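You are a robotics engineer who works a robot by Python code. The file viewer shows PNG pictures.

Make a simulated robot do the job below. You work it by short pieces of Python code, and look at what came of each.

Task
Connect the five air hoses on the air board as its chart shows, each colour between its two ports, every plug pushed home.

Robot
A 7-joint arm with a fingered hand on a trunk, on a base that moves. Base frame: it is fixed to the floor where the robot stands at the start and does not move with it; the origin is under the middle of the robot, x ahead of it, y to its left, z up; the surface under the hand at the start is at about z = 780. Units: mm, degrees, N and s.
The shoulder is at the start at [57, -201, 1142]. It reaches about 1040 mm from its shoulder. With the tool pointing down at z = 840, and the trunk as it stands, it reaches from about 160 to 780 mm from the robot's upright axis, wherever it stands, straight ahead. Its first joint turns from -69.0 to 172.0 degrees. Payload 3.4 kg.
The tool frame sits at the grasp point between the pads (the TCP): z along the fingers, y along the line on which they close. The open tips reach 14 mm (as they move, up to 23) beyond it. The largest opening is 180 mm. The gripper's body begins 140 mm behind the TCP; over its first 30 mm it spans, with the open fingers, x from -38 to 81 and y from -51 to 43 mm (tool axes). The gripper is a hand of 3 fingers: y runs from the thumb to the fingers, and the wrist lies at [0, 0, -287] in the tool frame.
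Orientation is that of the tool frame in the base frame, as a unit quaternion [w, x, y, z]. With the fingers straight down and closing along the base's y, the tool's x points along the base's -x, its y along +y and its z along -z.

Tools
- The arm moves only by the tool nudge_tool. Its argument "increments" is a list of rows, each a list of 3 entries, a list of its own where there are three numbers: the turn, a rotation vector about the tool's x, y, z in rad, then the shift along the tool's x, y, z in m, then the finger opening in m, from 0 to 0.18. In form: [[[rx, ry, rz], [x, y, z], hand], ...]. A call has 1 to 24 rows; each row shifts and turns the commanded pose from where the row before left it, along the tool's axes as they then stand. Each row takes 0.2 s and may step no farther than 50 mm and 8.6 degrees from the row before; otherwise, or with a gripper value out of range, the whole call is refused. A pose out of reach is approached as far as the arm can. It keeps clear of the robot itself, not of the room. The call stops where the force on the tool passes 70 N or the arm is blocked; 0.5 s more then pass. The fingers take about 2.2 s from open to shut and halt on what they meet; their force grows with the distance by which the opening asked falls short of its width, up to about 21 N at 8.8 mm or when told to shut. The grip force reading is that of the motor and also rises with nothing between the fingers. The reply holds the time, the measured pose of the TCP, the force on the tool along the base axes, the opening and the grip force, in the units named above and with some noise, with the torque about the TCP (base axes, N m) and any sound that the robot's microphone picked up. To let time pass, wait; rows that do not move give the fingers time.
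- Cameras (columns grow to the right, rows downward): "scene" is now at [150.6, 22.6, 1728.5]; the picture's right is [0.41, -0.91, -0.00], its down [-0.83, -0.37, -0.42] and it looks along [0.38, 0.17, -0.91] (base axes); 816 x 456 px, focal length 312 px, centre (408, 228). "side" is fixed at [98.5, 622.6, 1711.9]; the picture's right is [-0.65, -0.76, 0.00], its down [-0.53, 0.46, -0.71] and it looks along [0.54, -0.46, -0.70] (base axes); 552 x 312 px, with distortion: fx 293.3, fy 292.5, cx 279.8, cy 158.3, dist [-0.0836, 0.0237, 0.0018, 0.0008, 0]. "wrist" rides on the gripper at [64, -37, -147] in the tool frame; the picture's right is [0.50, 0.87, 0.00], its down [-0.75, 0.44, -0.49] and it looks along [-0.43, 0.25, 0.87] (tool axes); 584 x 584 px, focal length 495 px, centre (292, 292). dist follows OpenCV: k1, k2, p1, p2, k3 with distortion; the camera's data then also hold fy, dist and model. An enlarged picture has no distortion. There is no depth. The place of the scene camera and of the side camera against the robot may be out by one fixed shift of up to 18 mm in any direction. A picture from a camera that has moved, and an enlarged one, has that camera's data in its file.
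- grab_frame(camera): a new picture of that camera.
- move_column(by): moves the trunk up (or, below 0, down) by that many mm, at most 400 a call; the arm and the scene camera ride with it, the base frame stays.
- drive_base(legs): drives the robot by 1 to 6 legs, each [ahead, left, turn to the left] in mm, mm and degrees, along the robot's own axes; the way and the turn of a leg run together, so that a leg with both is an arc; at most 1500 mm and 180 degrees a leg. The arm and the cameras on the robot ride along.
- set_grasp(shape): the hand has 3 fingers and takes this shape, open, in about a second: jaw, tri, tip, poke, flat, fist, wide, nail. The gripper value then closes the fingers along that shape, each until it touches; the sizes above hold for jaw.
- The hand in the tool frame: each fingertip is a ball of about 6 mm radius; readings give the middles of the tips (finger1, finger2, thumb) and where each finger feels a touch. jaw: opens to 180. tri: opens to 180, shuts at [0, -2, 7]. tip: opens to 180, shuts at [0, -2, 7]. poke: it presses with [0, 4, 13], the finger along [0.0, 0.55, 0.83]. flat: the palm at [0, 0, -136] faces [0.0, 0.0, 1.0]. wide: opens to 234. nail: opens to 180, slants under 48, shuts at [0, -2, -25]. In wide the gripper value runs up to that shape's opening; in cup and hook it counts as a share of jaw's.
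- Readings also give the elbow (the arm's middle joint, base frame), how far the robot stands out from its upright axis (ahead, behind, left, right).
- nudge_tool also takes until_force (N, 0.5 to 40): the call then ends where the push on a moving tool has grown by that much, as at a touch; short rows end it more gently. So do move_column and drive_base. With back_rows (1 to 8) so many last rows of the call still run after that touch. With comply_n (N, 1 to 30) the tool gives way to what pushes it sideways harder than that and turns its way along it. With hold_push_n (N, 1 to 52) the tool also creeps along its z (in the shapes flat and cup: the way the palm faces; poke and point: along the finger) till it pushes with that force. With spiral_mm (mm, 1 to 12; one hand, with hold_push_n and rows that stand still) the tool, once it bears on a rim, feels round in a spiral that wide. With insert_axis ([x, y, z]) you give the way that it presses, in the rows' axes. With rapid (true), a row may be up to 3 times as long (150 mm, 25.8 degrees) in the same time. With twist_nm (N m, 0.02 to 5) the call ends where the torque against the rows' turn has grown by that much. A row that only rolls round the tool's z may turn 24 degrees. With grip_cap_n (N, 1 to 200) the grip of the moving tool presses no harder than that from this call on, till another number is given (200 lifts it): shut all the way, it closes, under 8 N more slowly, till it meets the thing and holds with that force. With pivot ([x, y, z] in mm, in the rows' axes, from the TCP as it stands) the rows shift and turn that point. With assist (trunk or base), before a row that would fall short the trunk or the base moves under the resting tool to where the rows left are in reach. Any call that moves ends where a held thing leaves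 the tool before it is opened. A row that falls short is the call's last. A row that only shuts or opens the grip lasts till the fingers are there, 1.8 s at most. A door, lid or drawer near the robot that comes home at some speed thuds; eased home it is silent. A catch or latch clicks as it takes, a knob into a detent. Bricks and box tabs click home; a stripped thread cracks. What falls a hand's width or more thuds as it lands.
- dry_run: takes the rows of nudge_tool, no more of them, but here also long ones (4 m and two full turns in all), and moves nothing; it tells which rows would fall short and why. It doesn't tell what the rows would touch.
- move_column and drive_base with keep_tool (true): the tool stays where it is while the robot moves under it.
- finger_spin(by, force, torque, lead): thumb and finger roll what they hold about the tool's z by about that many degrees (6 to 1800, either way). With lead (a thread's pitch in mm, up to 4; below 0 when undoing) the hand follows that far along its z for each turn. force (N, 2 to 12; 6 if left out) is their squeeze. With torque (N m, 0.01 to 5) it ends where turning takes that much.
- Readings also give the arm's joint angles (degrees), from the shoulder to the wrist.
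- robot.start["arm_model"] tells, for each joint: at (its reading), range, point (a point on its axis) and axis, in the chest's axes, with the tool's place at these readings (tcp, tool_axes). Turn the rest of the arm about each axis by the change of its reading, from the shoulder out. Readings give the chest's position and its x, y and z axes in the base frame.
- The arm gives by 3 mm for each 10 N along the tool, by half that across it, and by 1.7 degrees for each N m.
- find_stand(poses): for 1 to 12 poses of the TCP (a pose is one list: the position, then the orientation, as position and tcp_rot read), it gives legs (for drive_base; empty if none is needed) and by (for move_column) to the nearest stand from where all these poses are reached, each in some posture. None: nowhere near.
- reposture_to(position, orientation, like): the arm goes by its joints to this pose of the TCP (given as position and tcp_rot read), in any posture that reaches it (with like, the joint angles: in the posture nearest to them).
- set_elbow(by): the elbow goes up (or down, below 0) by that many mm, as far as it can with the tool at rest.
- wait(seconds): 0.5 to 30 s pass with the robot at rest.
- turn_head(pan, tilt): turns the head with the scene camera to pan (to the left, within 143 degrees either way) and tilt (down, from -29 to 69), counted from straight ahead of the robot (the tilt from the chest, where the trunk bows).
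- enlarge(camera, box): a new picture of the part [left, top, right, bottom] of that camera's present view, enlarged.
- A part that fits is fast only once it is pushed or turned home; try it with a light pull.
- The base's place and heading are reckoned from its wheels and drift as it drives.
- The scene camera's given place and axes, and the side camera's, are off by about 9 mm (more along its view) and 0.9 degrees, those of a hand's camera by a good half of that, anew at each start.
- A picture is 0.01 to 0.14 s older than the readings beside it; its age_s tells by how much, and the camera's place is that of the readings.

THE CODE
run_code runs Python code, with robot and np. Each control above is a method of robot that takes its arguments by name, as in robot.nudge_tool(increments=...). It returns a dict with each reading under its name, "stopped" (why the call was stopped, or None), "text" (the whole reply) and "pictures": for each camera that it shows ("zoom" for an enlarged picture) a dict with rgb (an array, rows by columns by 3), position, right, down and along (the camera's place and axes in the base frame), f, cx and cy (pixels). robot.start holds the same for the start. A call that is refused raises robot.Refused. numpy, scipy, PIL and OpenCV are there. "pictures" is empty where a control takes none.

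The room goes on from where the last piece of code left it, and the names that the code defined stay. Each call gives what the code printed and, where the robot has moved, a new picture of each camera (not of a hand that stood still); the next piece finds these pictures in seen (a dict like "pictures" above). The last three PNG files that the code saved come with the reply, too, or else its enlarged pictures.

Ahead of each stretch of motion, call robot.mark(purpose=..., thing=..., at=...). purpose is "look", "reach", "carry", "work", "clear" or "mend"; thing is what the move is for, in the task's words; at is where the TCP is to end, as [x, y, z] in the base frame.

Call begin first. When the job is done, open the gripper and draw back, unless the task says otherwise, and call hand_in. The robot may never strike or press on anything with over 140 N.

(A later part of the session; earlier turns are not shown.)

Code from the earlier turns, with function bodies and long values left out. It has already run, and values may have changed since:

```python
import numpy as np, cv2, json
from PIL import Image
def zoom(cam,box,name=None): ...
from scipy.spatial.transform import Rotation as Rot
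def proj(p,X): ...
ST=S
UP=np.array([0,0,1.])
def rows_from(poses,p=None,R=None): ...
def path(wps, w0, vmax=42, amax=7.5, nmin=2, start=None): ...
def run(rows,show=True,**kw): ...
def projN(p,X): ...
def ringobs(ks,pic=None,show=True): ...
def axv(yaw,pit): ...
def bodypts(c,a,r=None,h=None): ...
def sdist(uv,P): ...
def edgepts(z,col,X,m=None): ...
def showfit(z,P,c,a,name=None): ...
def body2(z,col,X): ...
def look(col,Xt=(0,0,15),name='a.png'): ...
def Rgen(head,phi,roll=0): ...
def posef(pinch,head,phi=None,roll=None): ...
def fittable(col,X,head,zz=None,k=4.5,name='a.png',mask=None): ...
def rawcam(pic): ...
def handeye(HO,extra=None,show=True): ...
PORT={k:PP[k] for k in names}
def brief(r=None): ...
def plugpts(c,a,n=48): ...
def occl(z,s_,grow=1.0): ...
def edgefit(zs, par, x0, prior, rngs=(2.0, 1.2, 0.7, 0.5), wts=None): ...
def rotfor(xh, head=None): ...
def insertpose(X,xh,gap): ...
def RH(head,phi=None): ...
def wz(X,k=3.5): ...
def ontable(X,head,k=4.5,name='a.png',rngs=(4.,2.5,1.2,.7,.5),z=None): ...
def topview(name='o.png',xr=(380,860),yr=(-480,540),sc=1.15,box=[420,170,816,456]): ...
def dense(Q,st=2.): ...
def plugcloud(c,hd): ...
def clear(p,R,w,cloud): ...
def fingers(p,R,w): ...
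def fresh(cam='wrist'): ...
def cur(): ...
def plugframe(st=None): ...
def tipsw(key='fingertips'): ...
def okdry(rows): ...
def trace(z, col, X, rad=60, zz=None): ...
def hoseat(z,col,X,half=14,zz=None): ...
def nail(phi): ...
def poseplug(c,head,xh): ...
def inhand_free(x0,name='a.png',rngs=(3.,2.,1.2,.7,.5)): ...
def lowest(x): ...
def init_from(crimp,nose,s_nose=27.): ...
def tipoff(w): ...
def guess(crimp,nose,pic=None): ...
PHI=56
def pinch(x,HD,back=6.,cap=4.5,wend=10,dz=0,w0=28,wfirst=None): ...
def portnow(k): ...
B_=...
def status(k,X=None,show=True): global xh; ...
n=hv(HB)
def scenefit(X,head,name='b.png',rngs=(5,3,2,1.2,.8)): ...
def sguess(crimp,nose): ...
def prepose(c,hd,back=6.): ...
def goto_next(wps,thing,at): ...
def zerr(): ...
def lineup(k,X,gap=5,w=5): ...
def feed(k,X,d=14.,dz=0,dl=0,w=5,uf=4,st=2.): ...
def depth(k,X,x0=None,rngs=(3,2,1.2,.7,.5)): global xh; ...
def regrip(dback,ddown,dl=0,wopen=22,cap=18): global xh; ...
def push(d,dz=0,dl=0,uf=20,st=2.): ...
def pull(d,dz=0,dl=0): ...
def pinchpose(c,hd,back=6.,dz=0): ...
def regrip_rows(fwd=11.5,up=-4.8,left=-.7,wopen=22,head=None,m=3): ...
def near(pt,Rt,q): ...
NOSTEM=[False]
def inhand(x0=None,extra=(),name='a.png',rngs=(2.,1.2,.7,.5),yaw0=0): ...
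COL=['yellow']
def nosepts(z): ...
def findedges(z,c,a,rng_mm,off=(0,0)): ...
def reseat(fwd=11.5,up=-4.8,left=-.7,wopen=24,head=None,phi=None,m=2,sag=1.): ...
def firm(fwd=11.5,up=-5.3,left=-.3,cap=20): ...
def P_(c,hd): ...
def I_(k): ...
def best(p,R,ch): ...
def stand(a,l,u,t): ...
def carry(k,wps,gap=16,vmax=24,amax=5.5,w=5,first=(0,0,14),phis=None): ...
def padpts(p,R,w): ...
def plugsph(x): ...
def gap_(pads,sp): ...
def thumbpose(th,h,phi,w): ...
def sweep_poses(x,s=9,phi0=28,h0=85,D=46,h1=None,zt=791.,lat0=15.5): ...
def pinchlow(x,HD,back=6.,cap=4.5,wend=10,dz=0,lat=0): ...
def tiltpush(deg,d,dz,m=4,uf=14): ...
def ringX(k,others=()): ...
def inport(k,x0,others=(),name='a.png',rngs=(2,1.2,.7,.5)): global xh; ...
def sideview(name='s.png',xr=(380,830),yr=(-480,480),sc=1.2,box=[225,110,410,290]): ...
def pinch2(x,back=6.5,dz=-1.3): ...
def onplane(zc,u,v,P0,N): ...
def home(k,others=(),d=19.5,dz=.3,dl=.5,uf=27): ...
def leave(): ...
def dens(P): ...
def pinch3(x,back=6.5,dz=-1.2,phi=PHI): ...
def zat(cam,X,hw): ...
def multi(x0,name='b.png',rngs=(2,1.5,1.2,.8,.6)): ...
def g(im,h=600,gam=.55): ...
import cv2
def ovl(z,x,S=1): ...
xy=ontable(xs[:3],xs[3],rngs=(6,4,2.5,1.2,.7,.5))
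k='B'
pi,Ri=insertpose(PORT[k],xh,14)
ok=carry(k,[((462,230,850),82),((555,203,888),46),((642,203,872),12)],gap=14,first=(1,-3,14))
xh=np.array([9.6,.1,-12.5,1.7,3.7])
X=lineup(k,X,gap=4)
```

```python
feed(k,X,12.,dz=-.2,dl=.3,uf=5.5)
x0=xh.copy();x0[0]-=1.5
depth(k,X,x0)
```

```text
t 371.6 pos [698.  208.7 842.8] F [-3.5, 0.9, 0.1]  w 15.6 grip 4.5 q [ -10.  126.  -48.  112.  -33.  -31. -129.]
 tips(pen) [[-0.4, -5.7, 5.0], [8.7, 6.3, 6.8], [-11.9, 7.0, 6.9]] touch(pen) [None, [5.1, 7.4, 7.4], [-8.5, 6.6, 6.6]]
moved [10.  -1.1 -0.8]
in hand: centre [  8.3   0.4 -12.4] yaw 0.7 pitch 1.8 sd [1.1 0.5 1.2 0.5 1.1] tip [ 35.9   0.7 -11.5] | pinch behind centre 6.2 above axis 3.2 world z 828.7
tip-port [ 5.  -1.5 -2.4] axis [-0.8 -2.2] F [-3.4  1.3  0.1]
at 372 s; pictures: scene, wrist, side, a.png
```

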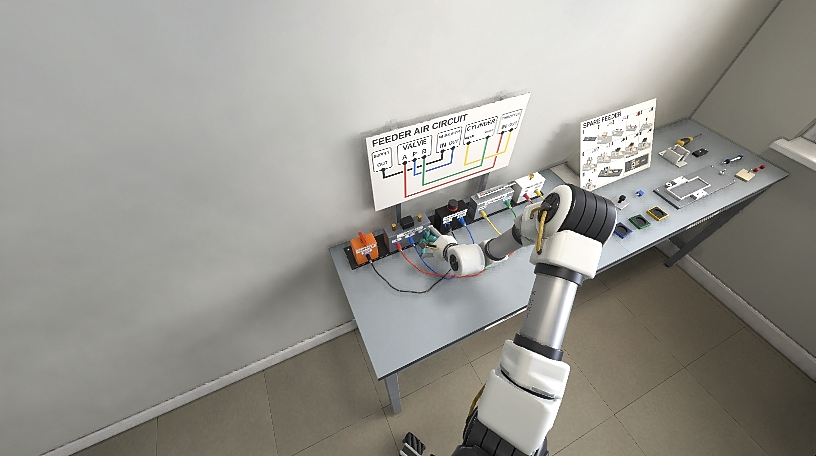

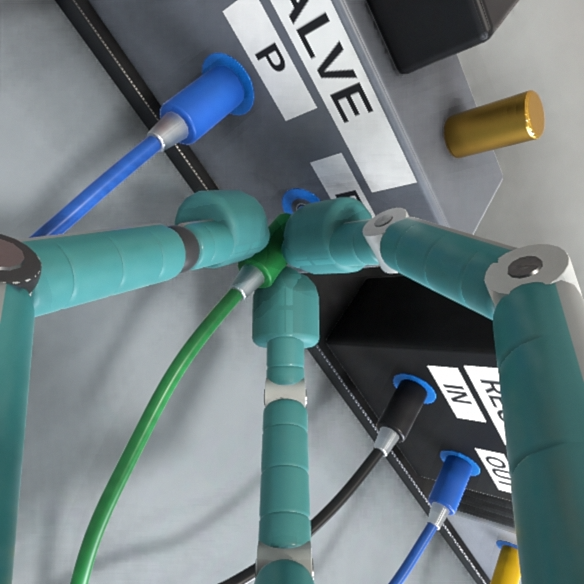

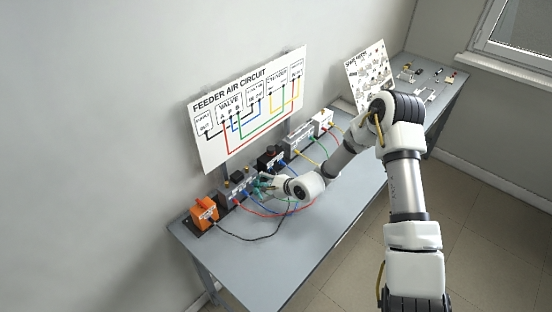

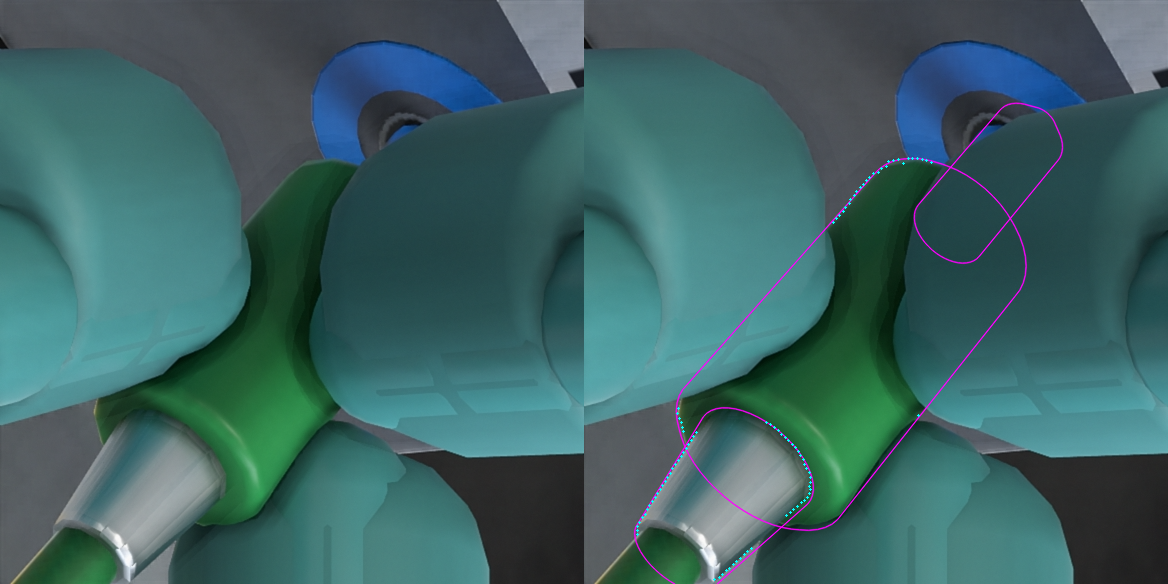

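```python
x_c=xh.copy()
Xh=inport(k,xh,others=('P','RI'))
```

```text
B left,up,radius [-0.79, 1.02, 10.54] inl 0.85 D 188
P left,up,radius [-0.65, 1.36, 10.36] inl 0.71 D 177
RI left,up,radius [-0.57, -0.11, 10.48] inl 0.99 D 244
in hand [  8.1   0.6 -11.7   1.1   3.3] depth 5.6 axis vs port [-0.4 -0.7] port in hand [ 30.1   1.2 -10.4]
at 372 s; pictures: a.png
```

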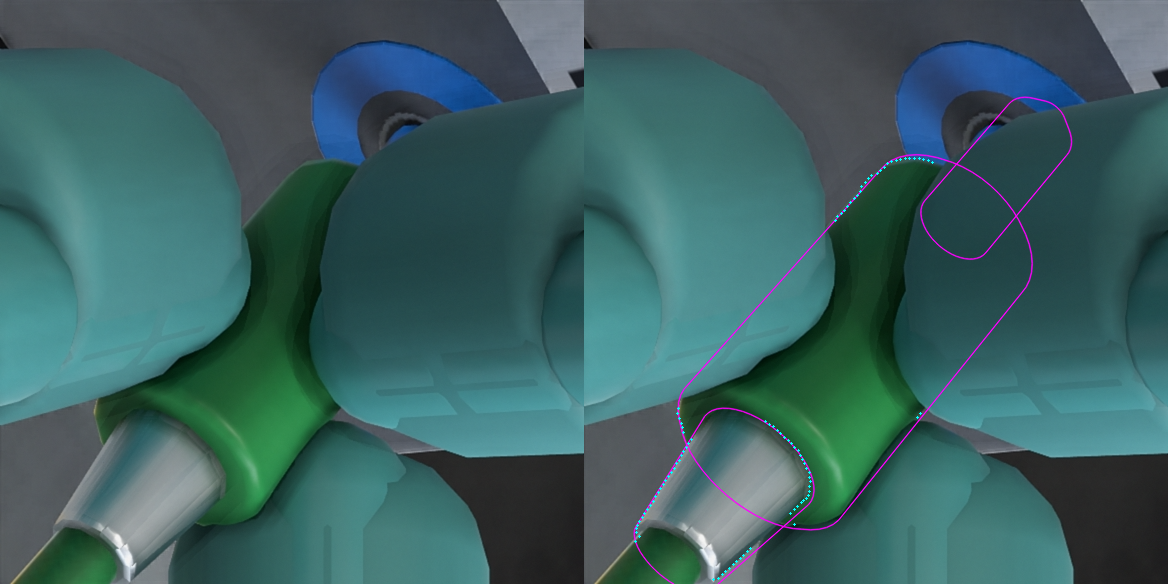

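```python
rows,pg,Rg=reseat(fwd=13,up=-4.2,left=-.2,phi=PHI+1,m=3)
if okdry(rows):
    run(rows,False);brief()
    depth(k,X,[12,-.7,-7,3,5])
```

```text
pinch point moves [-5.1  0.5 -8.4]
t 373.5 pos [694.  209.9 833.5] F [-0.4, -0.4, 0.2]  w 25.4 grip 0.1 q [ -10.  122.  -50.  112.  -37.  -38. -129.]
 tips(pen) [[-0.1, -17.7, 6.8], [16.0, 9.1, 8.4], [-16.9, 10.1, 6.1]] touch(pen) []
in hand: centre [10.3 -1.6 -7.1] yaw 1.9 pitch 4.2 sd [0.6 0.3 0.6 0.4 0.7] tip [37.8 -0.7 -5.1] | pinch behind centre 9.9 above axis -4.2 world z 825.7
tip-port [ 4.  -1.  -1.9] axis [1.7 5.2] F [-0.4 -0.3  0.2]
at 374 s; pictures: scene, wrist, side, a.png
```

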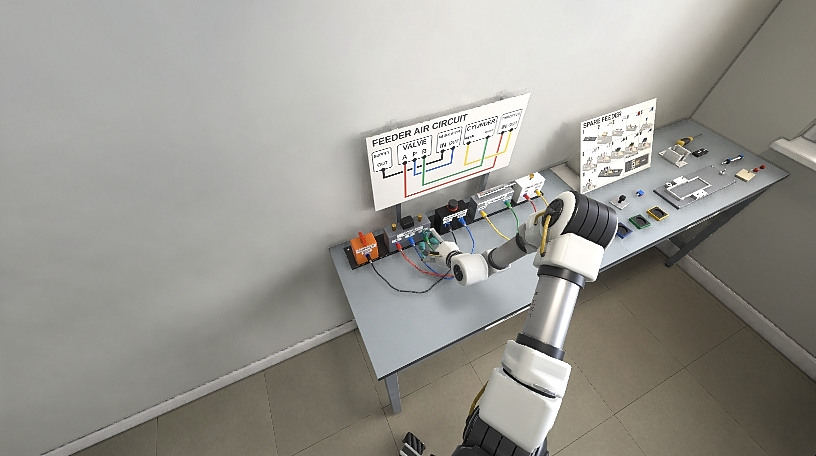

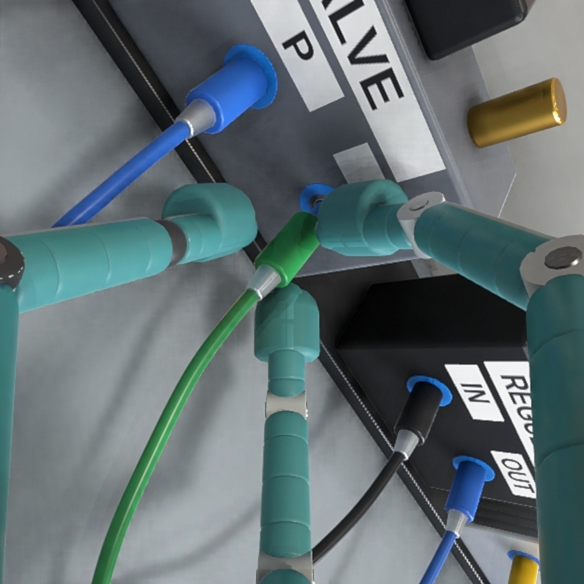

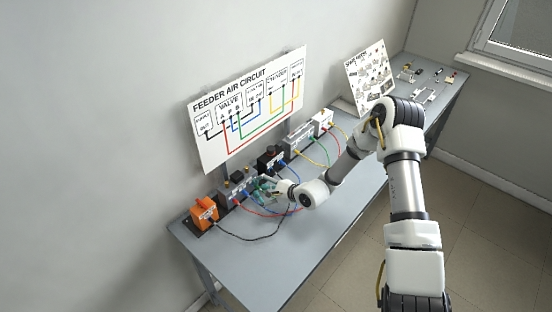

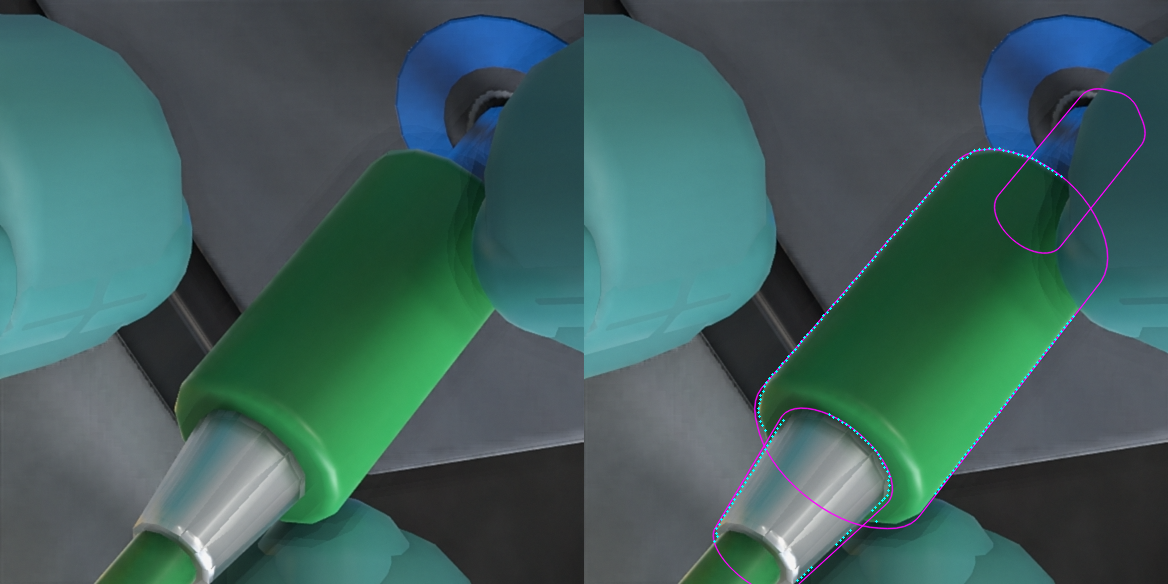

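```python
Xh=inport(k,xh,others=('P','RI'),name=None)
firm(fwd=11.6,up=-6.2,left=-.5)
Image.fromarray(zoom('wrist',[218,180,338,300])['rgb']).save('a.png')
```

```text
B left,up,radius [-0.38, 0.91, 10.26] inl 0.84 D 187
P left,up,radius [-0.57, 1.2, 10.36] inl 0.71 D 177
RI left,up,radius [-0.21, 0.18, 10.47] inl 1.00 D 242
in hand [11.3 -2.1 -8.   2.4  5.2] depth 4.2 axis vs port [2.3 6.2] port in hand [34.5 -0.9 -5.4]
shift [-0.3 -1.6 -1.8]
t 375.5 pos [694.  208.1 834.6] F [-0.4, 0.1, 5.5] [-0.55, -0.06, 1.35] w 13.5 grip 19.9 q [ -10.  122.  -50.  111.  -38.  -38. -129.]
 tips(pen) [[0.9, -12.0, 6.3], [14.0, 6.8, 6.7], [-5.4, 3.7, 4.8]] touch(pen) [[2.9, -10.7, 11.8], [11.5, 5.3, 6.3], [-2.2, 1.6, 4.6]]
at 375 s; pictures: scene, wrist, side, a.png
```

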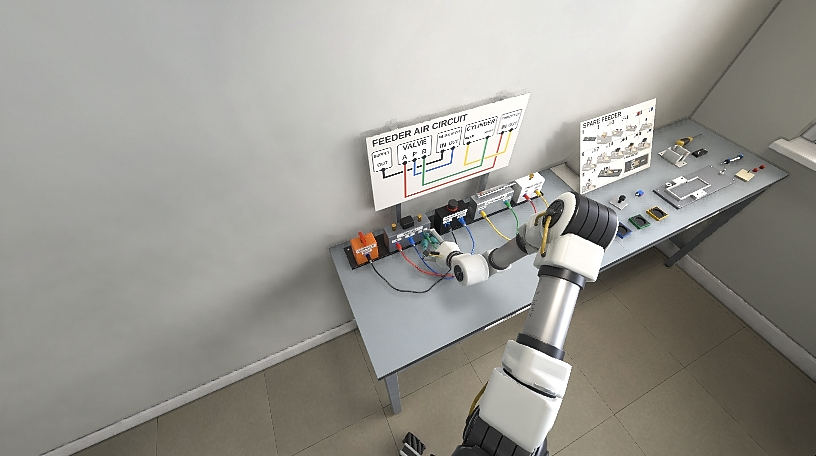

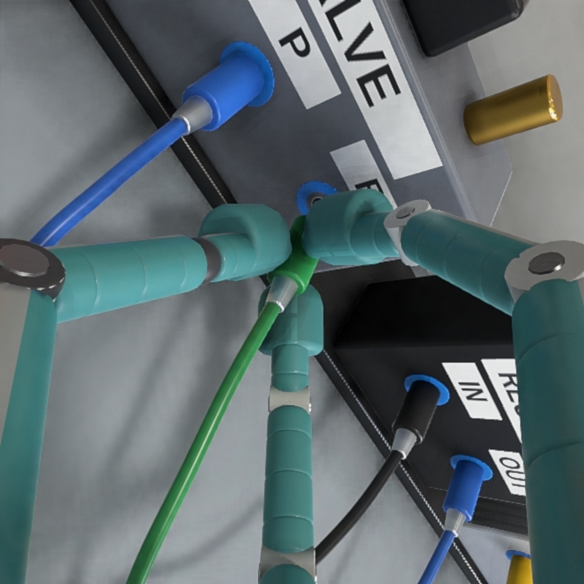

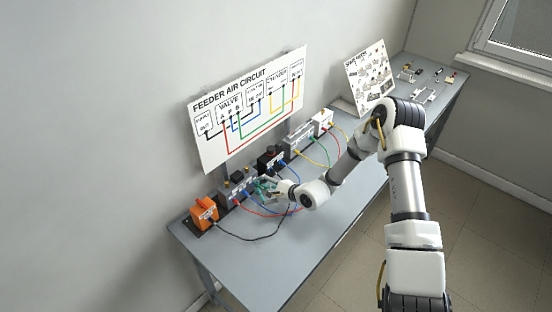

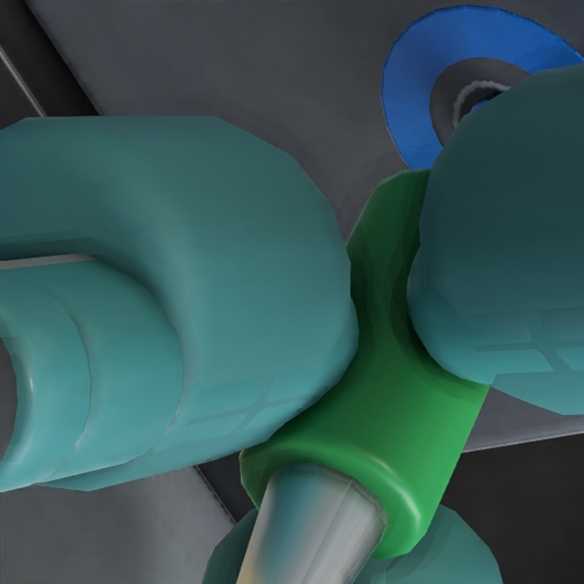

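```python
Xh=inport(k,np.array([8.5,-3.6,-6.,8,0.]),others=('P','RI'),rngs=(3,2,1.2,.7,.5))
x_d=xh.copy()
xt=inhand(xh,name='b.png');p,F=plugframe();print('hand axes vs port',np.degrees(B_.T@F[:,0])[1:])
print(ST['text'][:600])
```

```text
B left,up,radius [-0.84, 2.62, 10.44] inl 0.92 D 186
P left,up,radius [-0.95, 2.73, 10.35] inl 0.72 D 176
RI left,up,radius [-0.05, 1.87, 10.45] inl 0.99 D 241
in hand [10.6 -4.4 -4.7 11.  -1. ] depth 4.5 axis vs port [11.   0.5] port in hand [33.2  0.6 -4.9]
in hand: centre [ 9.2 -3.9 -3.8] yaw 9.2 pitch -3.1 sd [0.9 0.5 0.8 0.8 1. ] tip [36.4  0.5 -5.3] | pinch behind centre 7.1 above axis -4.1 world z 830.6
hand axes vs port [-0.   1.5]
clock: 375.5
position: [694.0, 208.1, 834.6]
tcp_rot: [0.093, 0.831, 0.282, 0.47]
contact_force: [-0.4, 0.1, 5.5]
mean force: [-0.55, -0.06, 1.35]
wrist_torque: [0.01, -0.19, -0.02]
grip_width: 13.5
grasp_force: 19.9
shape: jaw
fingertips: [[9.9, 6.8, 6.3], [-12.9, 8.7, 6.7], [-0.5, -6.5, 4.8]]
touch: [[7.8, 7.8, 11.8], [-10.3, 7.3, 6.3], [-0.3, -2.7, 4.6]]
joint angles: [-9.8, 121.6, -50.3, 111.4, -37.5, -38.5, -129.3]
elbow: [314.6, 85.8, 1309.7]
joints allow a turn about the tool's z of: [360.0, -80.0]
trunk travel left (down, up): [-253.0, 290.0]
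robot x, y, heading: [-94.9, 459.7, 34.5]
s
at 375 s; pictures: a.png, b.png
```

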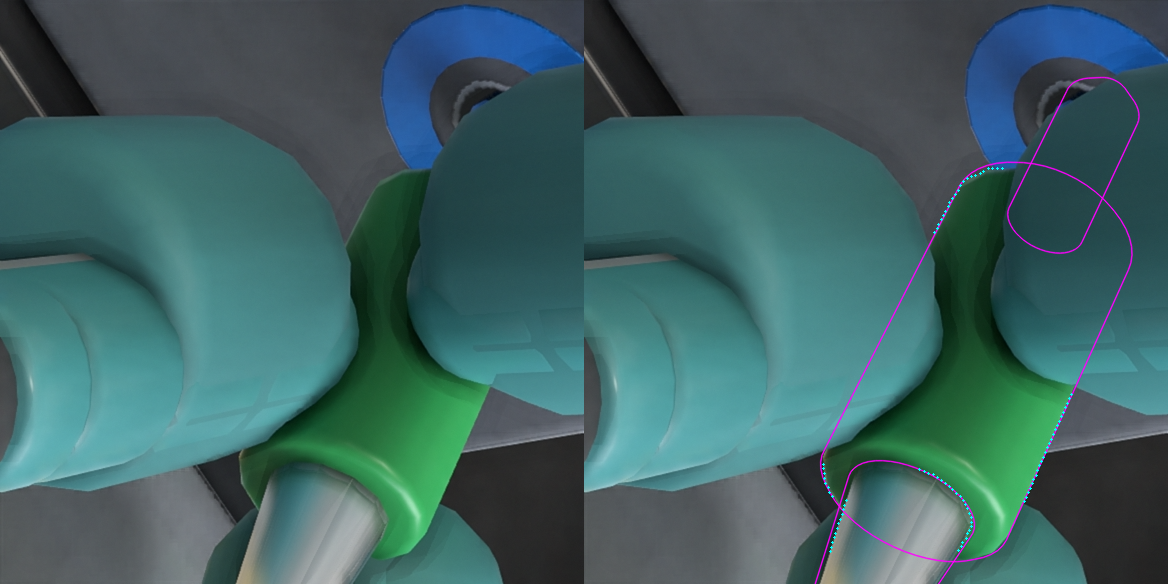

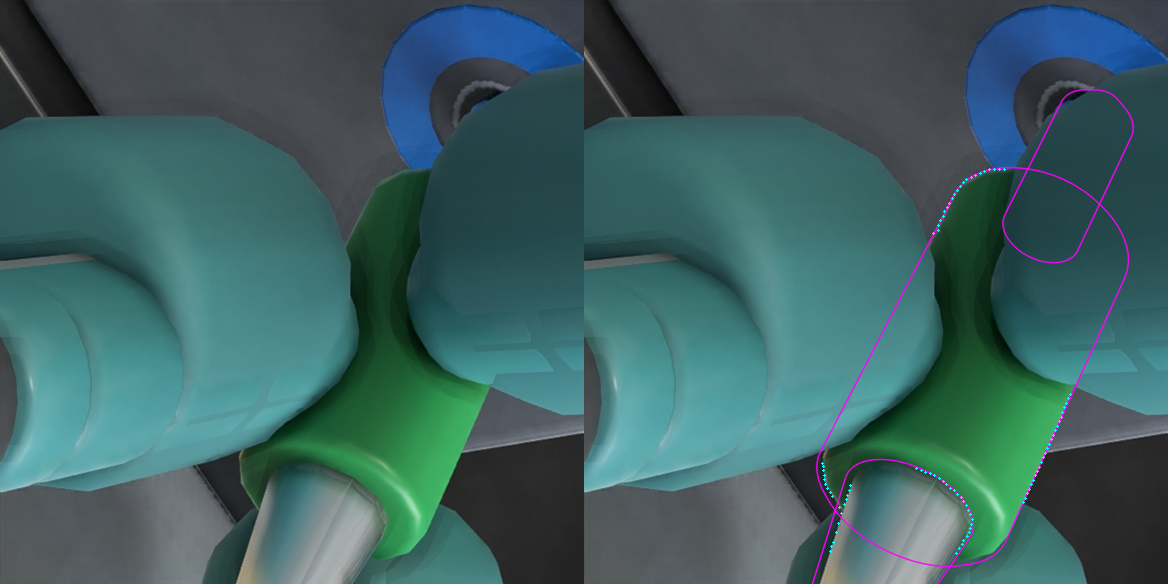

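```python
xh=(x_d+xt)/2
p,F=plugframe();R=cur()[1];p=cur()[0];piv=p+F@Xh+1.5*n
ps=[]
for u in (.35,.75,1):
    Q=Rot.from_rotvec(np.radians(-9.5*u)*UP).as_matrix();ps.append((piv+Q@(p-piv)+1.8*u*n-1.2*u*UP,Q@R,2))
rows=rows_from(ps,p,R)
if okdry(rows):
    run(rows,False,until_force=12);brief()
    Xh=inport(k,xh,others=('P','RI'),rngs=(3,2,1.2,.7,.5))
```

```text
t 376.7 pos [695.9 216.3 834.6] F [-2.3, 1.8, 5.9]  w 13.4 grip 19.4 q [ -18.  124.  -43.  117.  -19.  -47. -135.]
 tips(pen) [[1.3, -12.4, 6.4], [13.8, 8.7, 7.0], [-4.4, 2.8, 4.7]] touch(pen) [[3.4, -9.7, 12.0], [10.3, 6.1, 5.6], [-1.5, 2.7, 5.7]]
B left,up,radius [-1.07, 0.62, 10.57] inl 0.90 D 187
P left,up,radius [-0.85, 0.75, 10.37] inl 0.73 D 170
RI left,up,radius [-0.99, -0.34, 10.51] inl 0.99 D 251
in hand [10.5 -4.5 -5.1 11.2  1.3] depth 5.8 axis vs port [1.9 2.9] port in hand [31.9 -0.  -4.4]
at 377 s; pictures: scene, wrist, side, a.png
```

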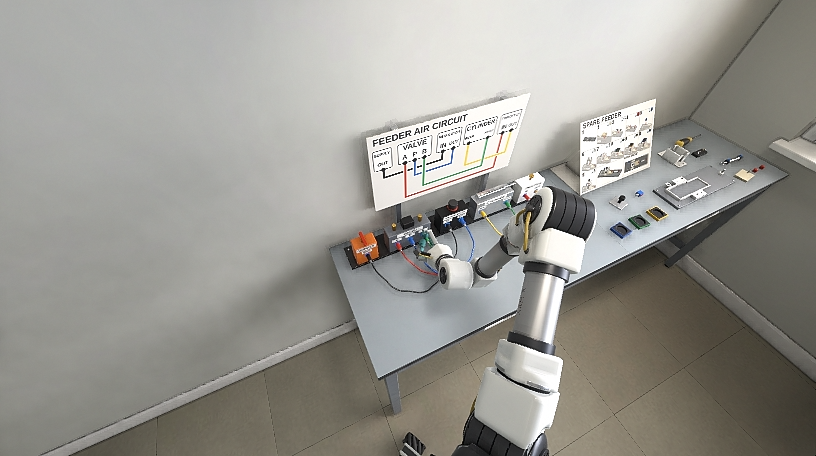

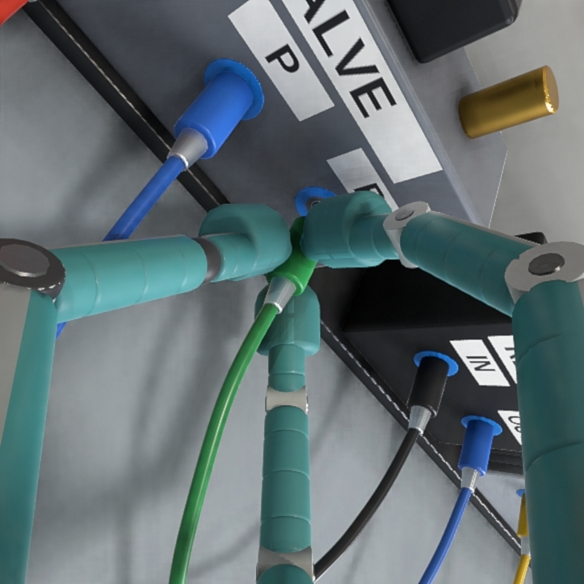

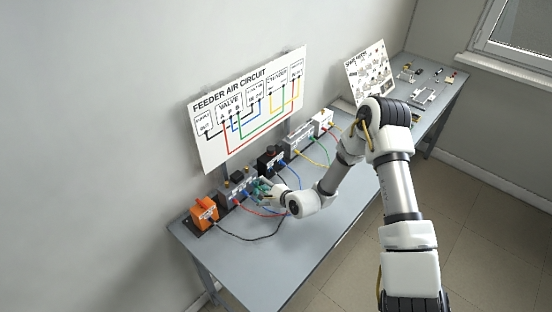

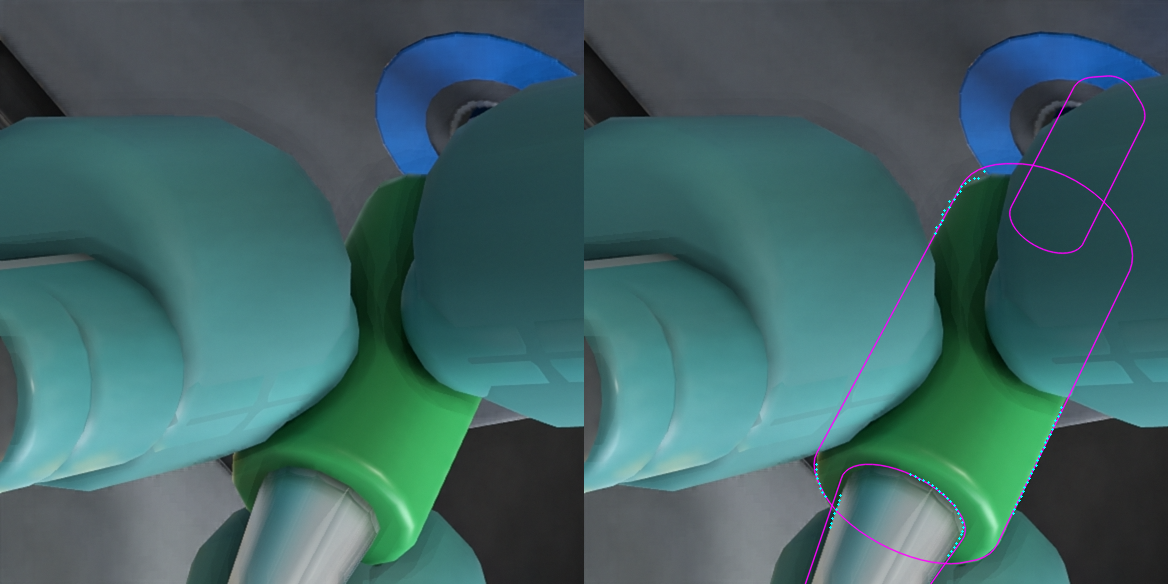

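```python
print(home(k,d=20,dz=.7,dl=.7));print(ST['text'][:330])
```

```text
t 379.1 pos [708.1 218.4 834. ] F [-17.7, -1.8, 9.1]  w 14.4 grip 20.6 q [ -20.  124.  -40.  115.  -18.  -45. -136.]
 tips(pen) [[1.7, -11.1, 4.6], [13.1, 9.2, 7.0], [-5.5, 3.1, 5.1]] touch(pen) [[3.5, -9.2, 10.3], [10.2, 8.1, 6.0], [-1.4, 2.2, 4.8]]
 >> heard: snap
moved [12.9  0.7  1.3]
torque [ -54.4 -184.5  -30. ]
t 380.6 pos [706.  216.9 833.9] F [5.0, 0.4, 3.9] [4.76, 0.91, 4.39] w 14.1 grip 19.8 q [ -19.  124.  -41.  116.  -18.  -46. -136.]
 tips(pen) [[1.5, -11.2, 5.0], [14.0, 8.0, 6.6], [-4.0, 2.1, 5.3]] touch(pen) [[3.2, -10.9, 11.1], [11.4, 7.5, 5.7], [-1.0, 1.9, 5.2]]
moved [-2.2  0.6  1. ] F [4.8 0.3 4.4]
True
clock: 380.6
position: [706.0, 216.9, 833.9]
tcp_rot: [0.133, 0.85, 0.211, 0.464]
contact_force: [5.0, 0.4, 3.9]
mean force: [4.76, 0.91, 4.39]
wrist_torque: [0.0, -0.22, 0.05]
grip_width: 14.1
grasp_force: 19.8
shape: jaw
fingertips: [[9.0, 6.9, 5.0], [-13.9, 8.1, 6.6], [0.2, -4.5, 5.3]]
touch: [[7.8, 8.2, 11.1], [-12.2, 6.1, 5
at 381 s; pictures: scene, wrist, side, a.png
```

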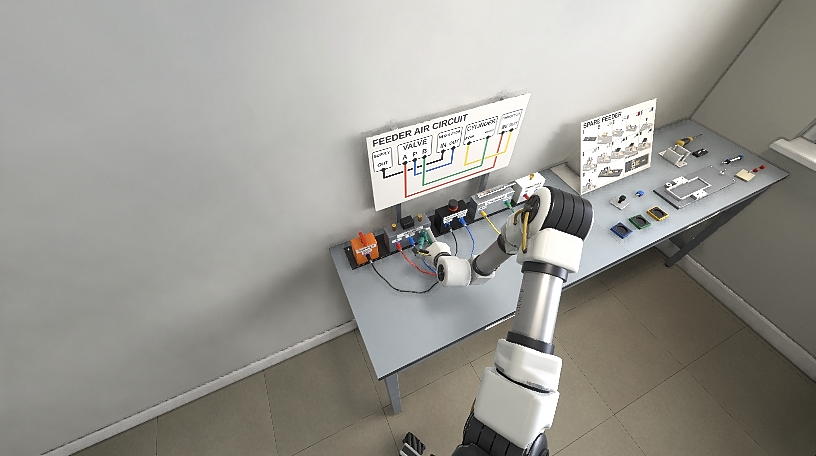

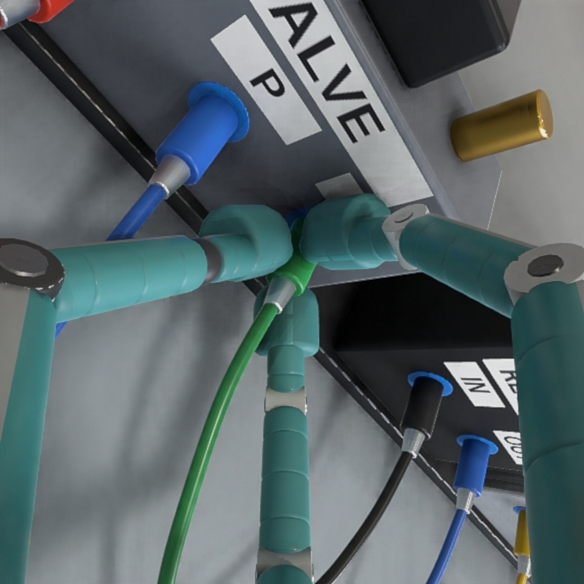

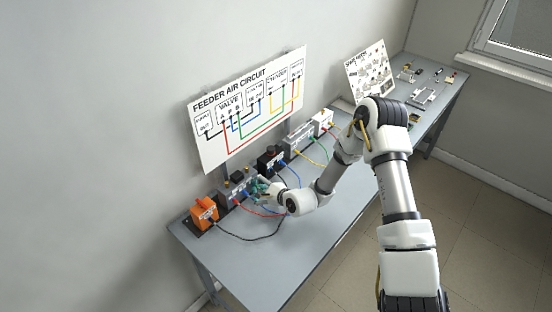

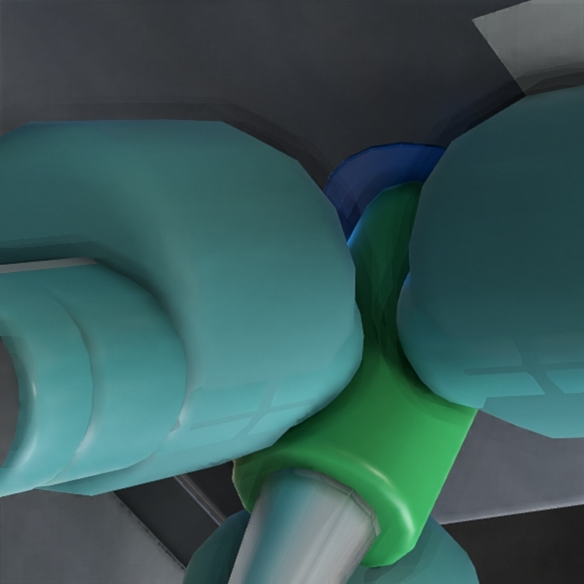

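```python
p,R=cur();L=B_[:,1]
lv=[(p+1*n-1*L-1*UP,R,27),(p-4*n-3.5*L+1*UP,R,34),(p-15*n-4*L+15*UP,R,38)]
end=np.array([500,190,975.])
r1=rows_from(lv,p,R);r2=path([(p-70*n-6*L+62*UP,R,44),(end,RH(12,PHI-4),60)],38,start=lv[-1][:2])
print(len(r1+r2))
if okdry(r1+r2):
    robot.mark(purpose='clear',thing='green hose plug and air board',at=[float(a) for a in end])
    run(r1+r2,False);brief()
topview()
```

```text
10
would fall short: row 10 (row 10: joint 2, 4, 7 at its end (1 is at the shoulder); short by 8.0 mm and 1.0 degrees; another posture of the arm reaches the last pose; with assist the robot looks for a place from which the rows are in reach)
fingertips at the last pose, as now bent (base frame): [[510.0, 190.0, 980.0], [502.0, 176.0, 964.0], [500.0, 194.0, 970.0]]
at 381 s; pictures: scene, wrist, side, o.png
```

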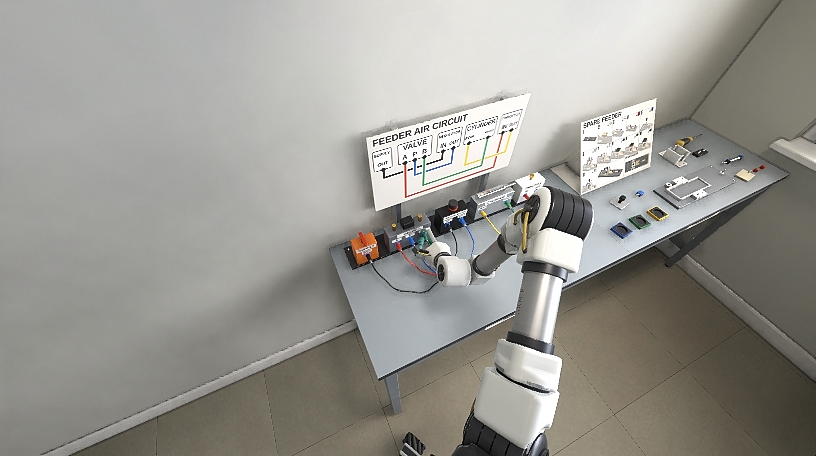

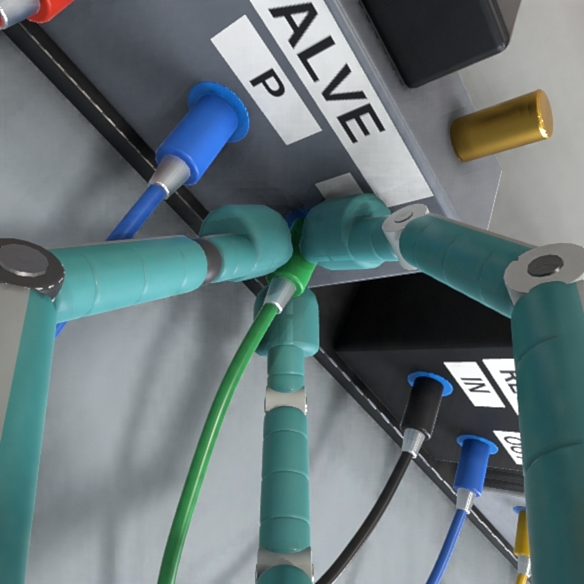

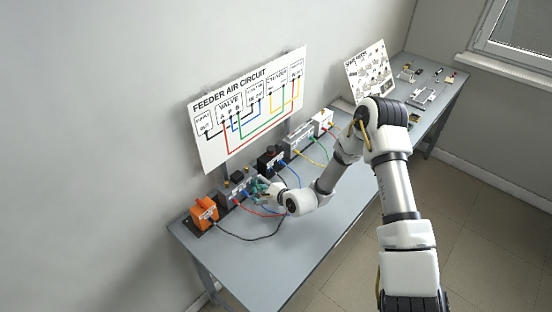

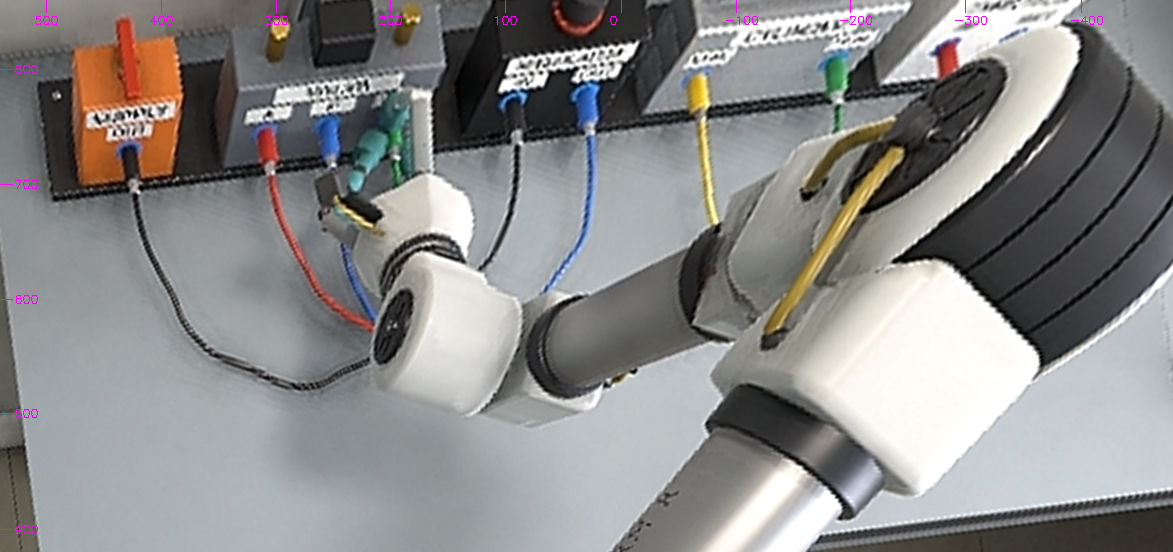

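```python
end=np.array([530,90,945.])
r2=path([(p-65*n-14*L+58*UP,R,44),(end,RH(22,PHI),60)],38,start=lv[-1][:2])
print(len(r1+r2))
if okdry(r1+r2):
    robot.mark(purpose='clear',thing='green hose plug and air board',at=[float(a) for a in end])
    run(r1+r2,False);brief()
topview()
```

```text
10
t 383.2 pos [526.8  90.4 944.6] F [-1.1, -0.2, -0.1]  w 59.7 grip 0.1 q [  21.  143.  -86.  115. -107.  -38.  -79.]
 tips(pen) [[1.3, -35.2, 6.6], [31.8, 18.1, 6.8], [-31.2, 17.6, 7.1]] touch(pen) []
at 383 s; pictures: scene, wrist, side, o.png
```

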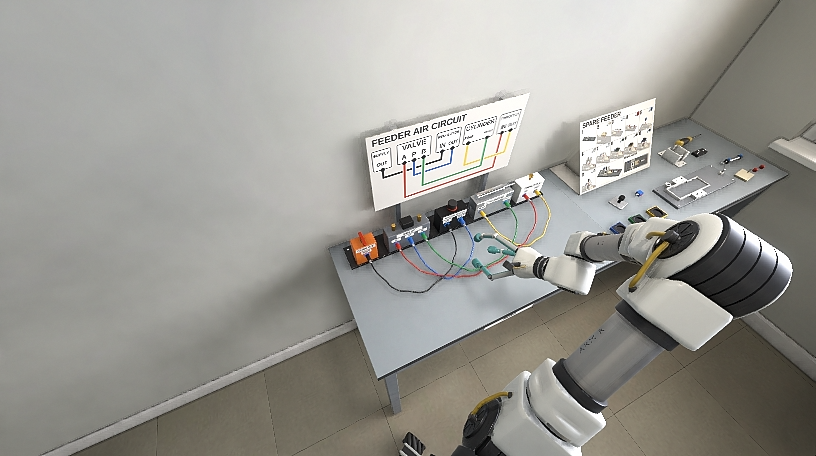

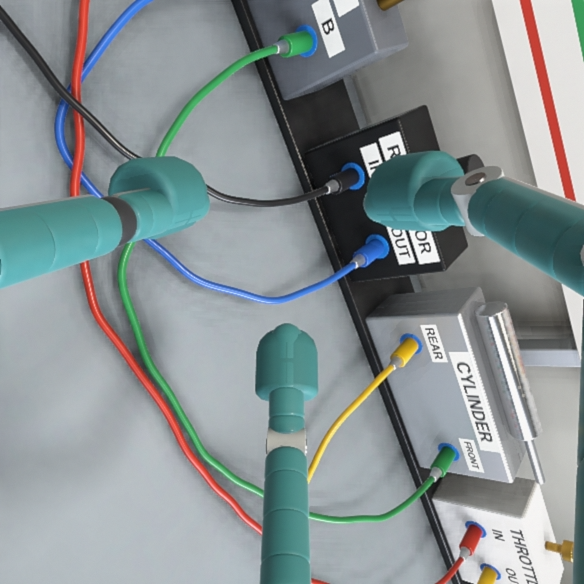

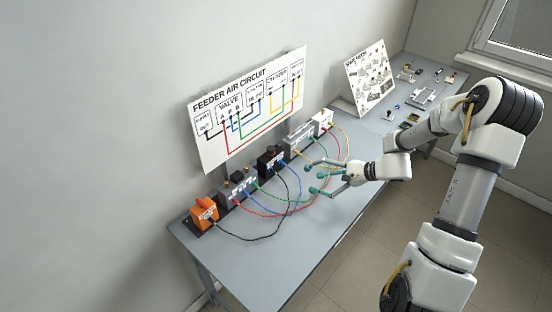

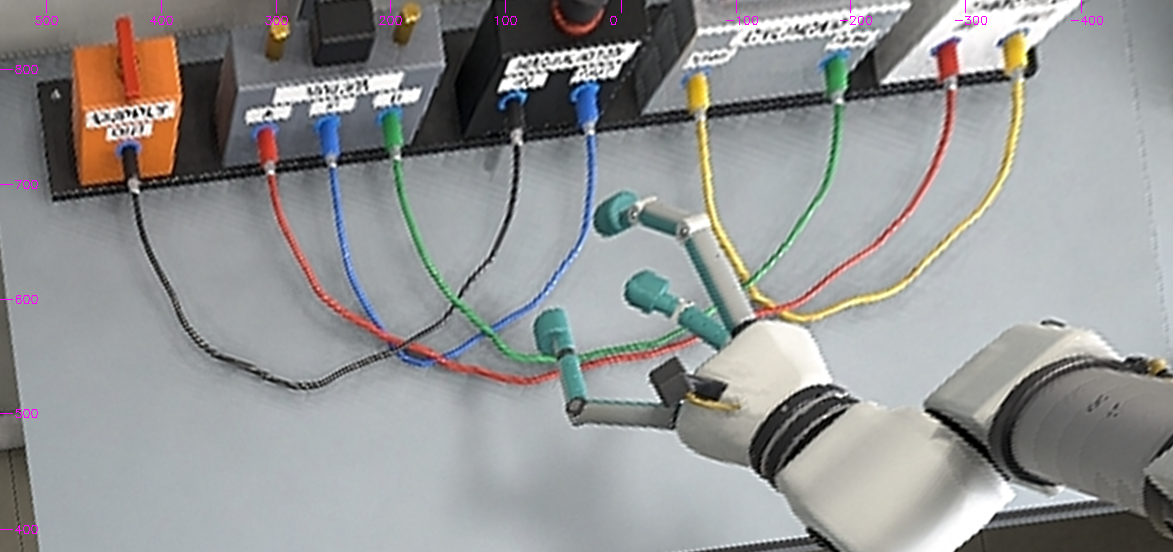

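```python
Image.fromarray(zoom('scene',[335,85,575,275])['rgb']).save('a.png')
for cam,nm,hw in (('scene','b.png',9),('side','c.png',8)):
    t=[]
    for kk in ('S','A','P','B','RI','RO','CR','CF','TI','TO'):
        z=zat(cam,PORT[kk]-12*n,hw);im=z['rgb'];h,w=im.shape[:2]
        u,v=proj(z,PORT[kk]-12*n);s=int(z['f']/np.linalg.norm(PORT[kk]-np.array(z['position']))*34)
        im=np.pad(im,((s,s),(s,s),(0,0)))[int(v):int(v)+2*s,int(u):int(u)+2*s]
        im=np.ascontiguousarray(g(np.ascontiguousarray(im),300,.75));cv2.putText(im,kk,(4,292),0,.8,(255,0,255),2);t.append(im[:300,:300])
    Image.fromarray(np.vstack([np.hstack(t[:5]),np.hstack(t[5:])])).save(nm)
```

```text
at 383 s; pictures: a.png, b.png, c.png
```

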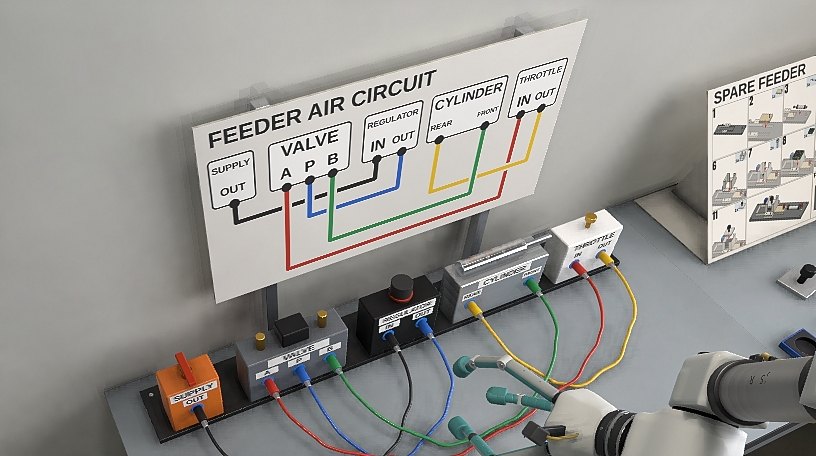

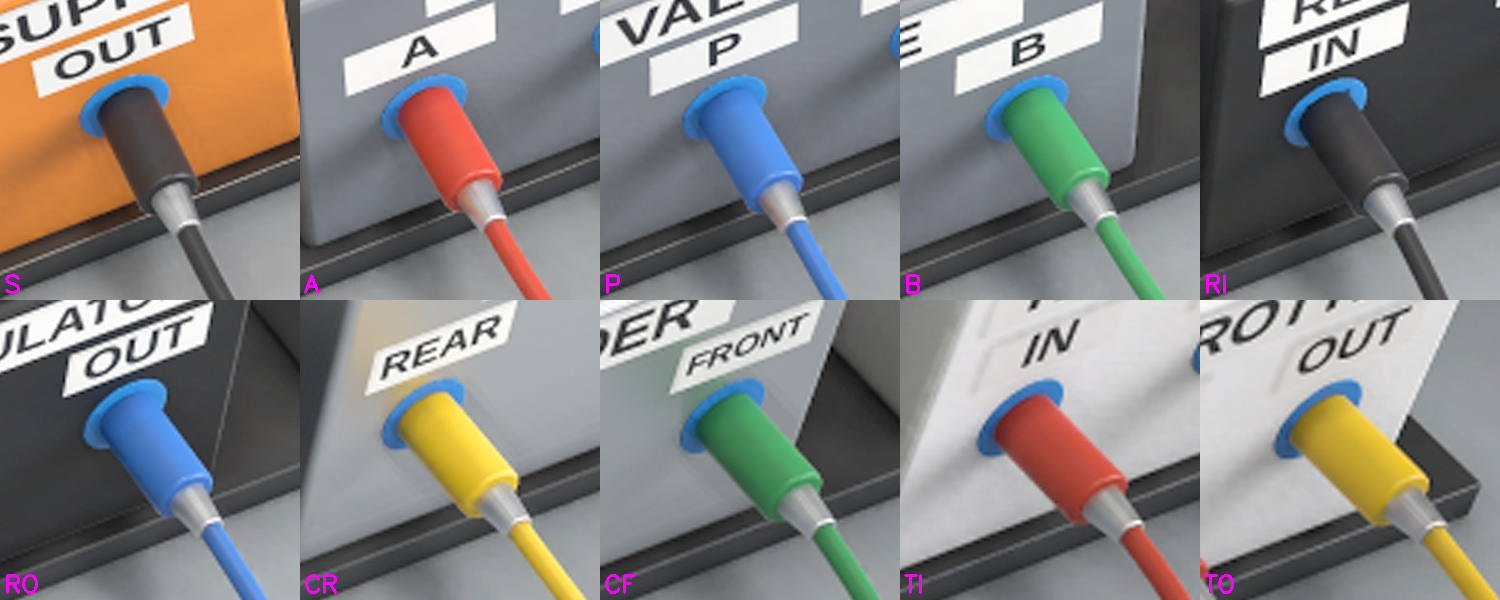

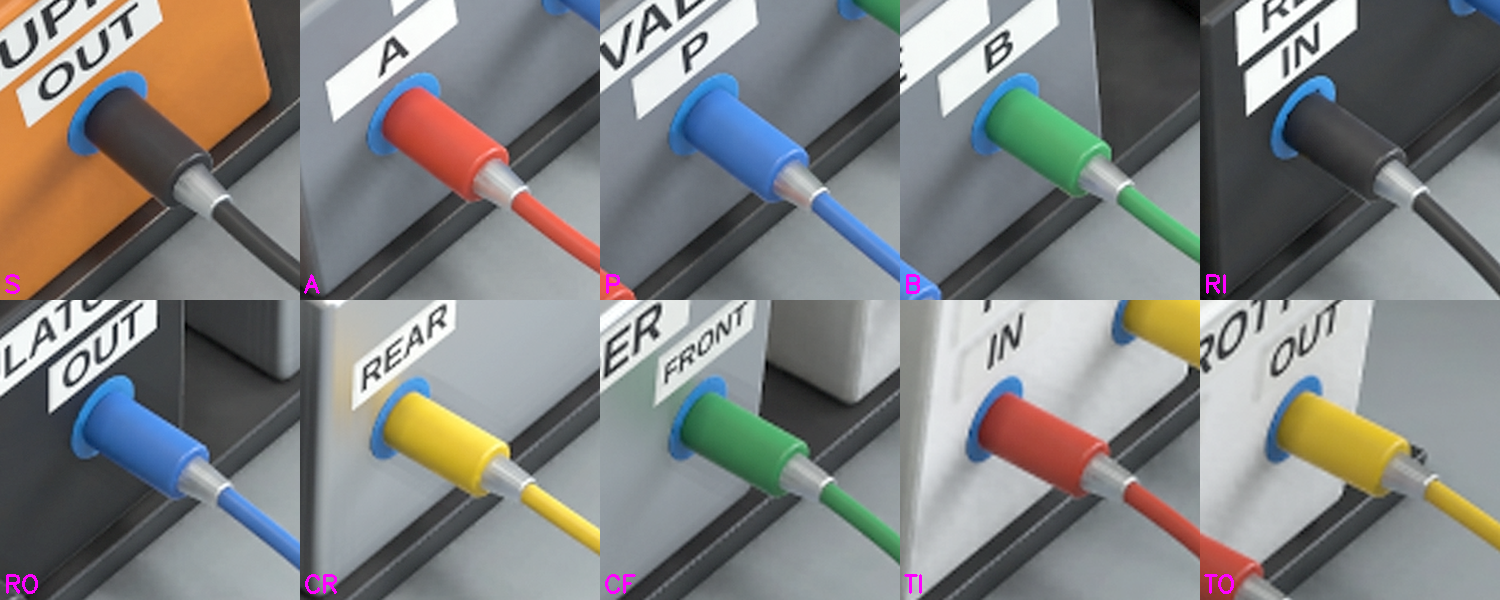

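```python
t=[]
for kk in ('B','RI','RO'):
    z=zat('wrist',PORT[kk]-12*n,34);t.append(g(z['rgb'],500,.6))
Image.fromarray(np.hstack(t)).save('a.png')
# seating depth of every plug from the two fixed views: slide along the port axis only
COL[0]=None;NOSTEM[0]=True
try:
    for kk in ('S','A','P','B','RI','RO','CR','CF','TI','TO'):
        zs=[zat('scene',PORT[kk]-14*n,8),zat('side',PORT[kk]-14*n,7)]
        out=[]
        for z in zs:
            x,sd_,ims=edgefit([z],lambda x:(PORT[kk]+x[0]*n+x[1]*B_[:,1],n),np.array([-14.5,0.]),lambda x:np.r_[x[1]/5],(3,2,1.2,.8))
            out.append(np.round(x,1))
        print(kk,out)
except Exception as e:print(e)
finally:NOSTEM[0]=False
s0=robot.start['pictures']['side']['rgb'];s1=fresh('side')['rgb']
Image.fromarray(np.vstack([g(np.ascontiguousarray(s[60:290,150:480]),690,1) for s in (s0,s1)])).save('b.png')
```

```text
S [array([-11.9,   0.5]), array([-11.2,  -0.3])]
A [array([-11.7,   0.1]), array([-10.3,  -0.5])]
P [array([-12. ,   0.1]), array([-10.2,  -0.2])]
B [array([-12.2,  -1.2]), array([-10. ,  -1.4])]
RI [array([-13.4,   0.3]), array([-10.4,  -0.1])]
RO [array([-13.5,  -0.3]), array([-10.3,  -0.3])]
CR [array([-14.1,  -0.7]), array([-10.2,  -0.9])]
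CF [array([-14.6,  -0.1]), array([-9.9, -0.6])]
TI [array([-15.3,   0.1]), array([-10. ,  -0.6])]
TO [array([-15.3,   0.2]), array([-9.6, -0.8])]
at 383 s; pictures: a.png, b.png
```

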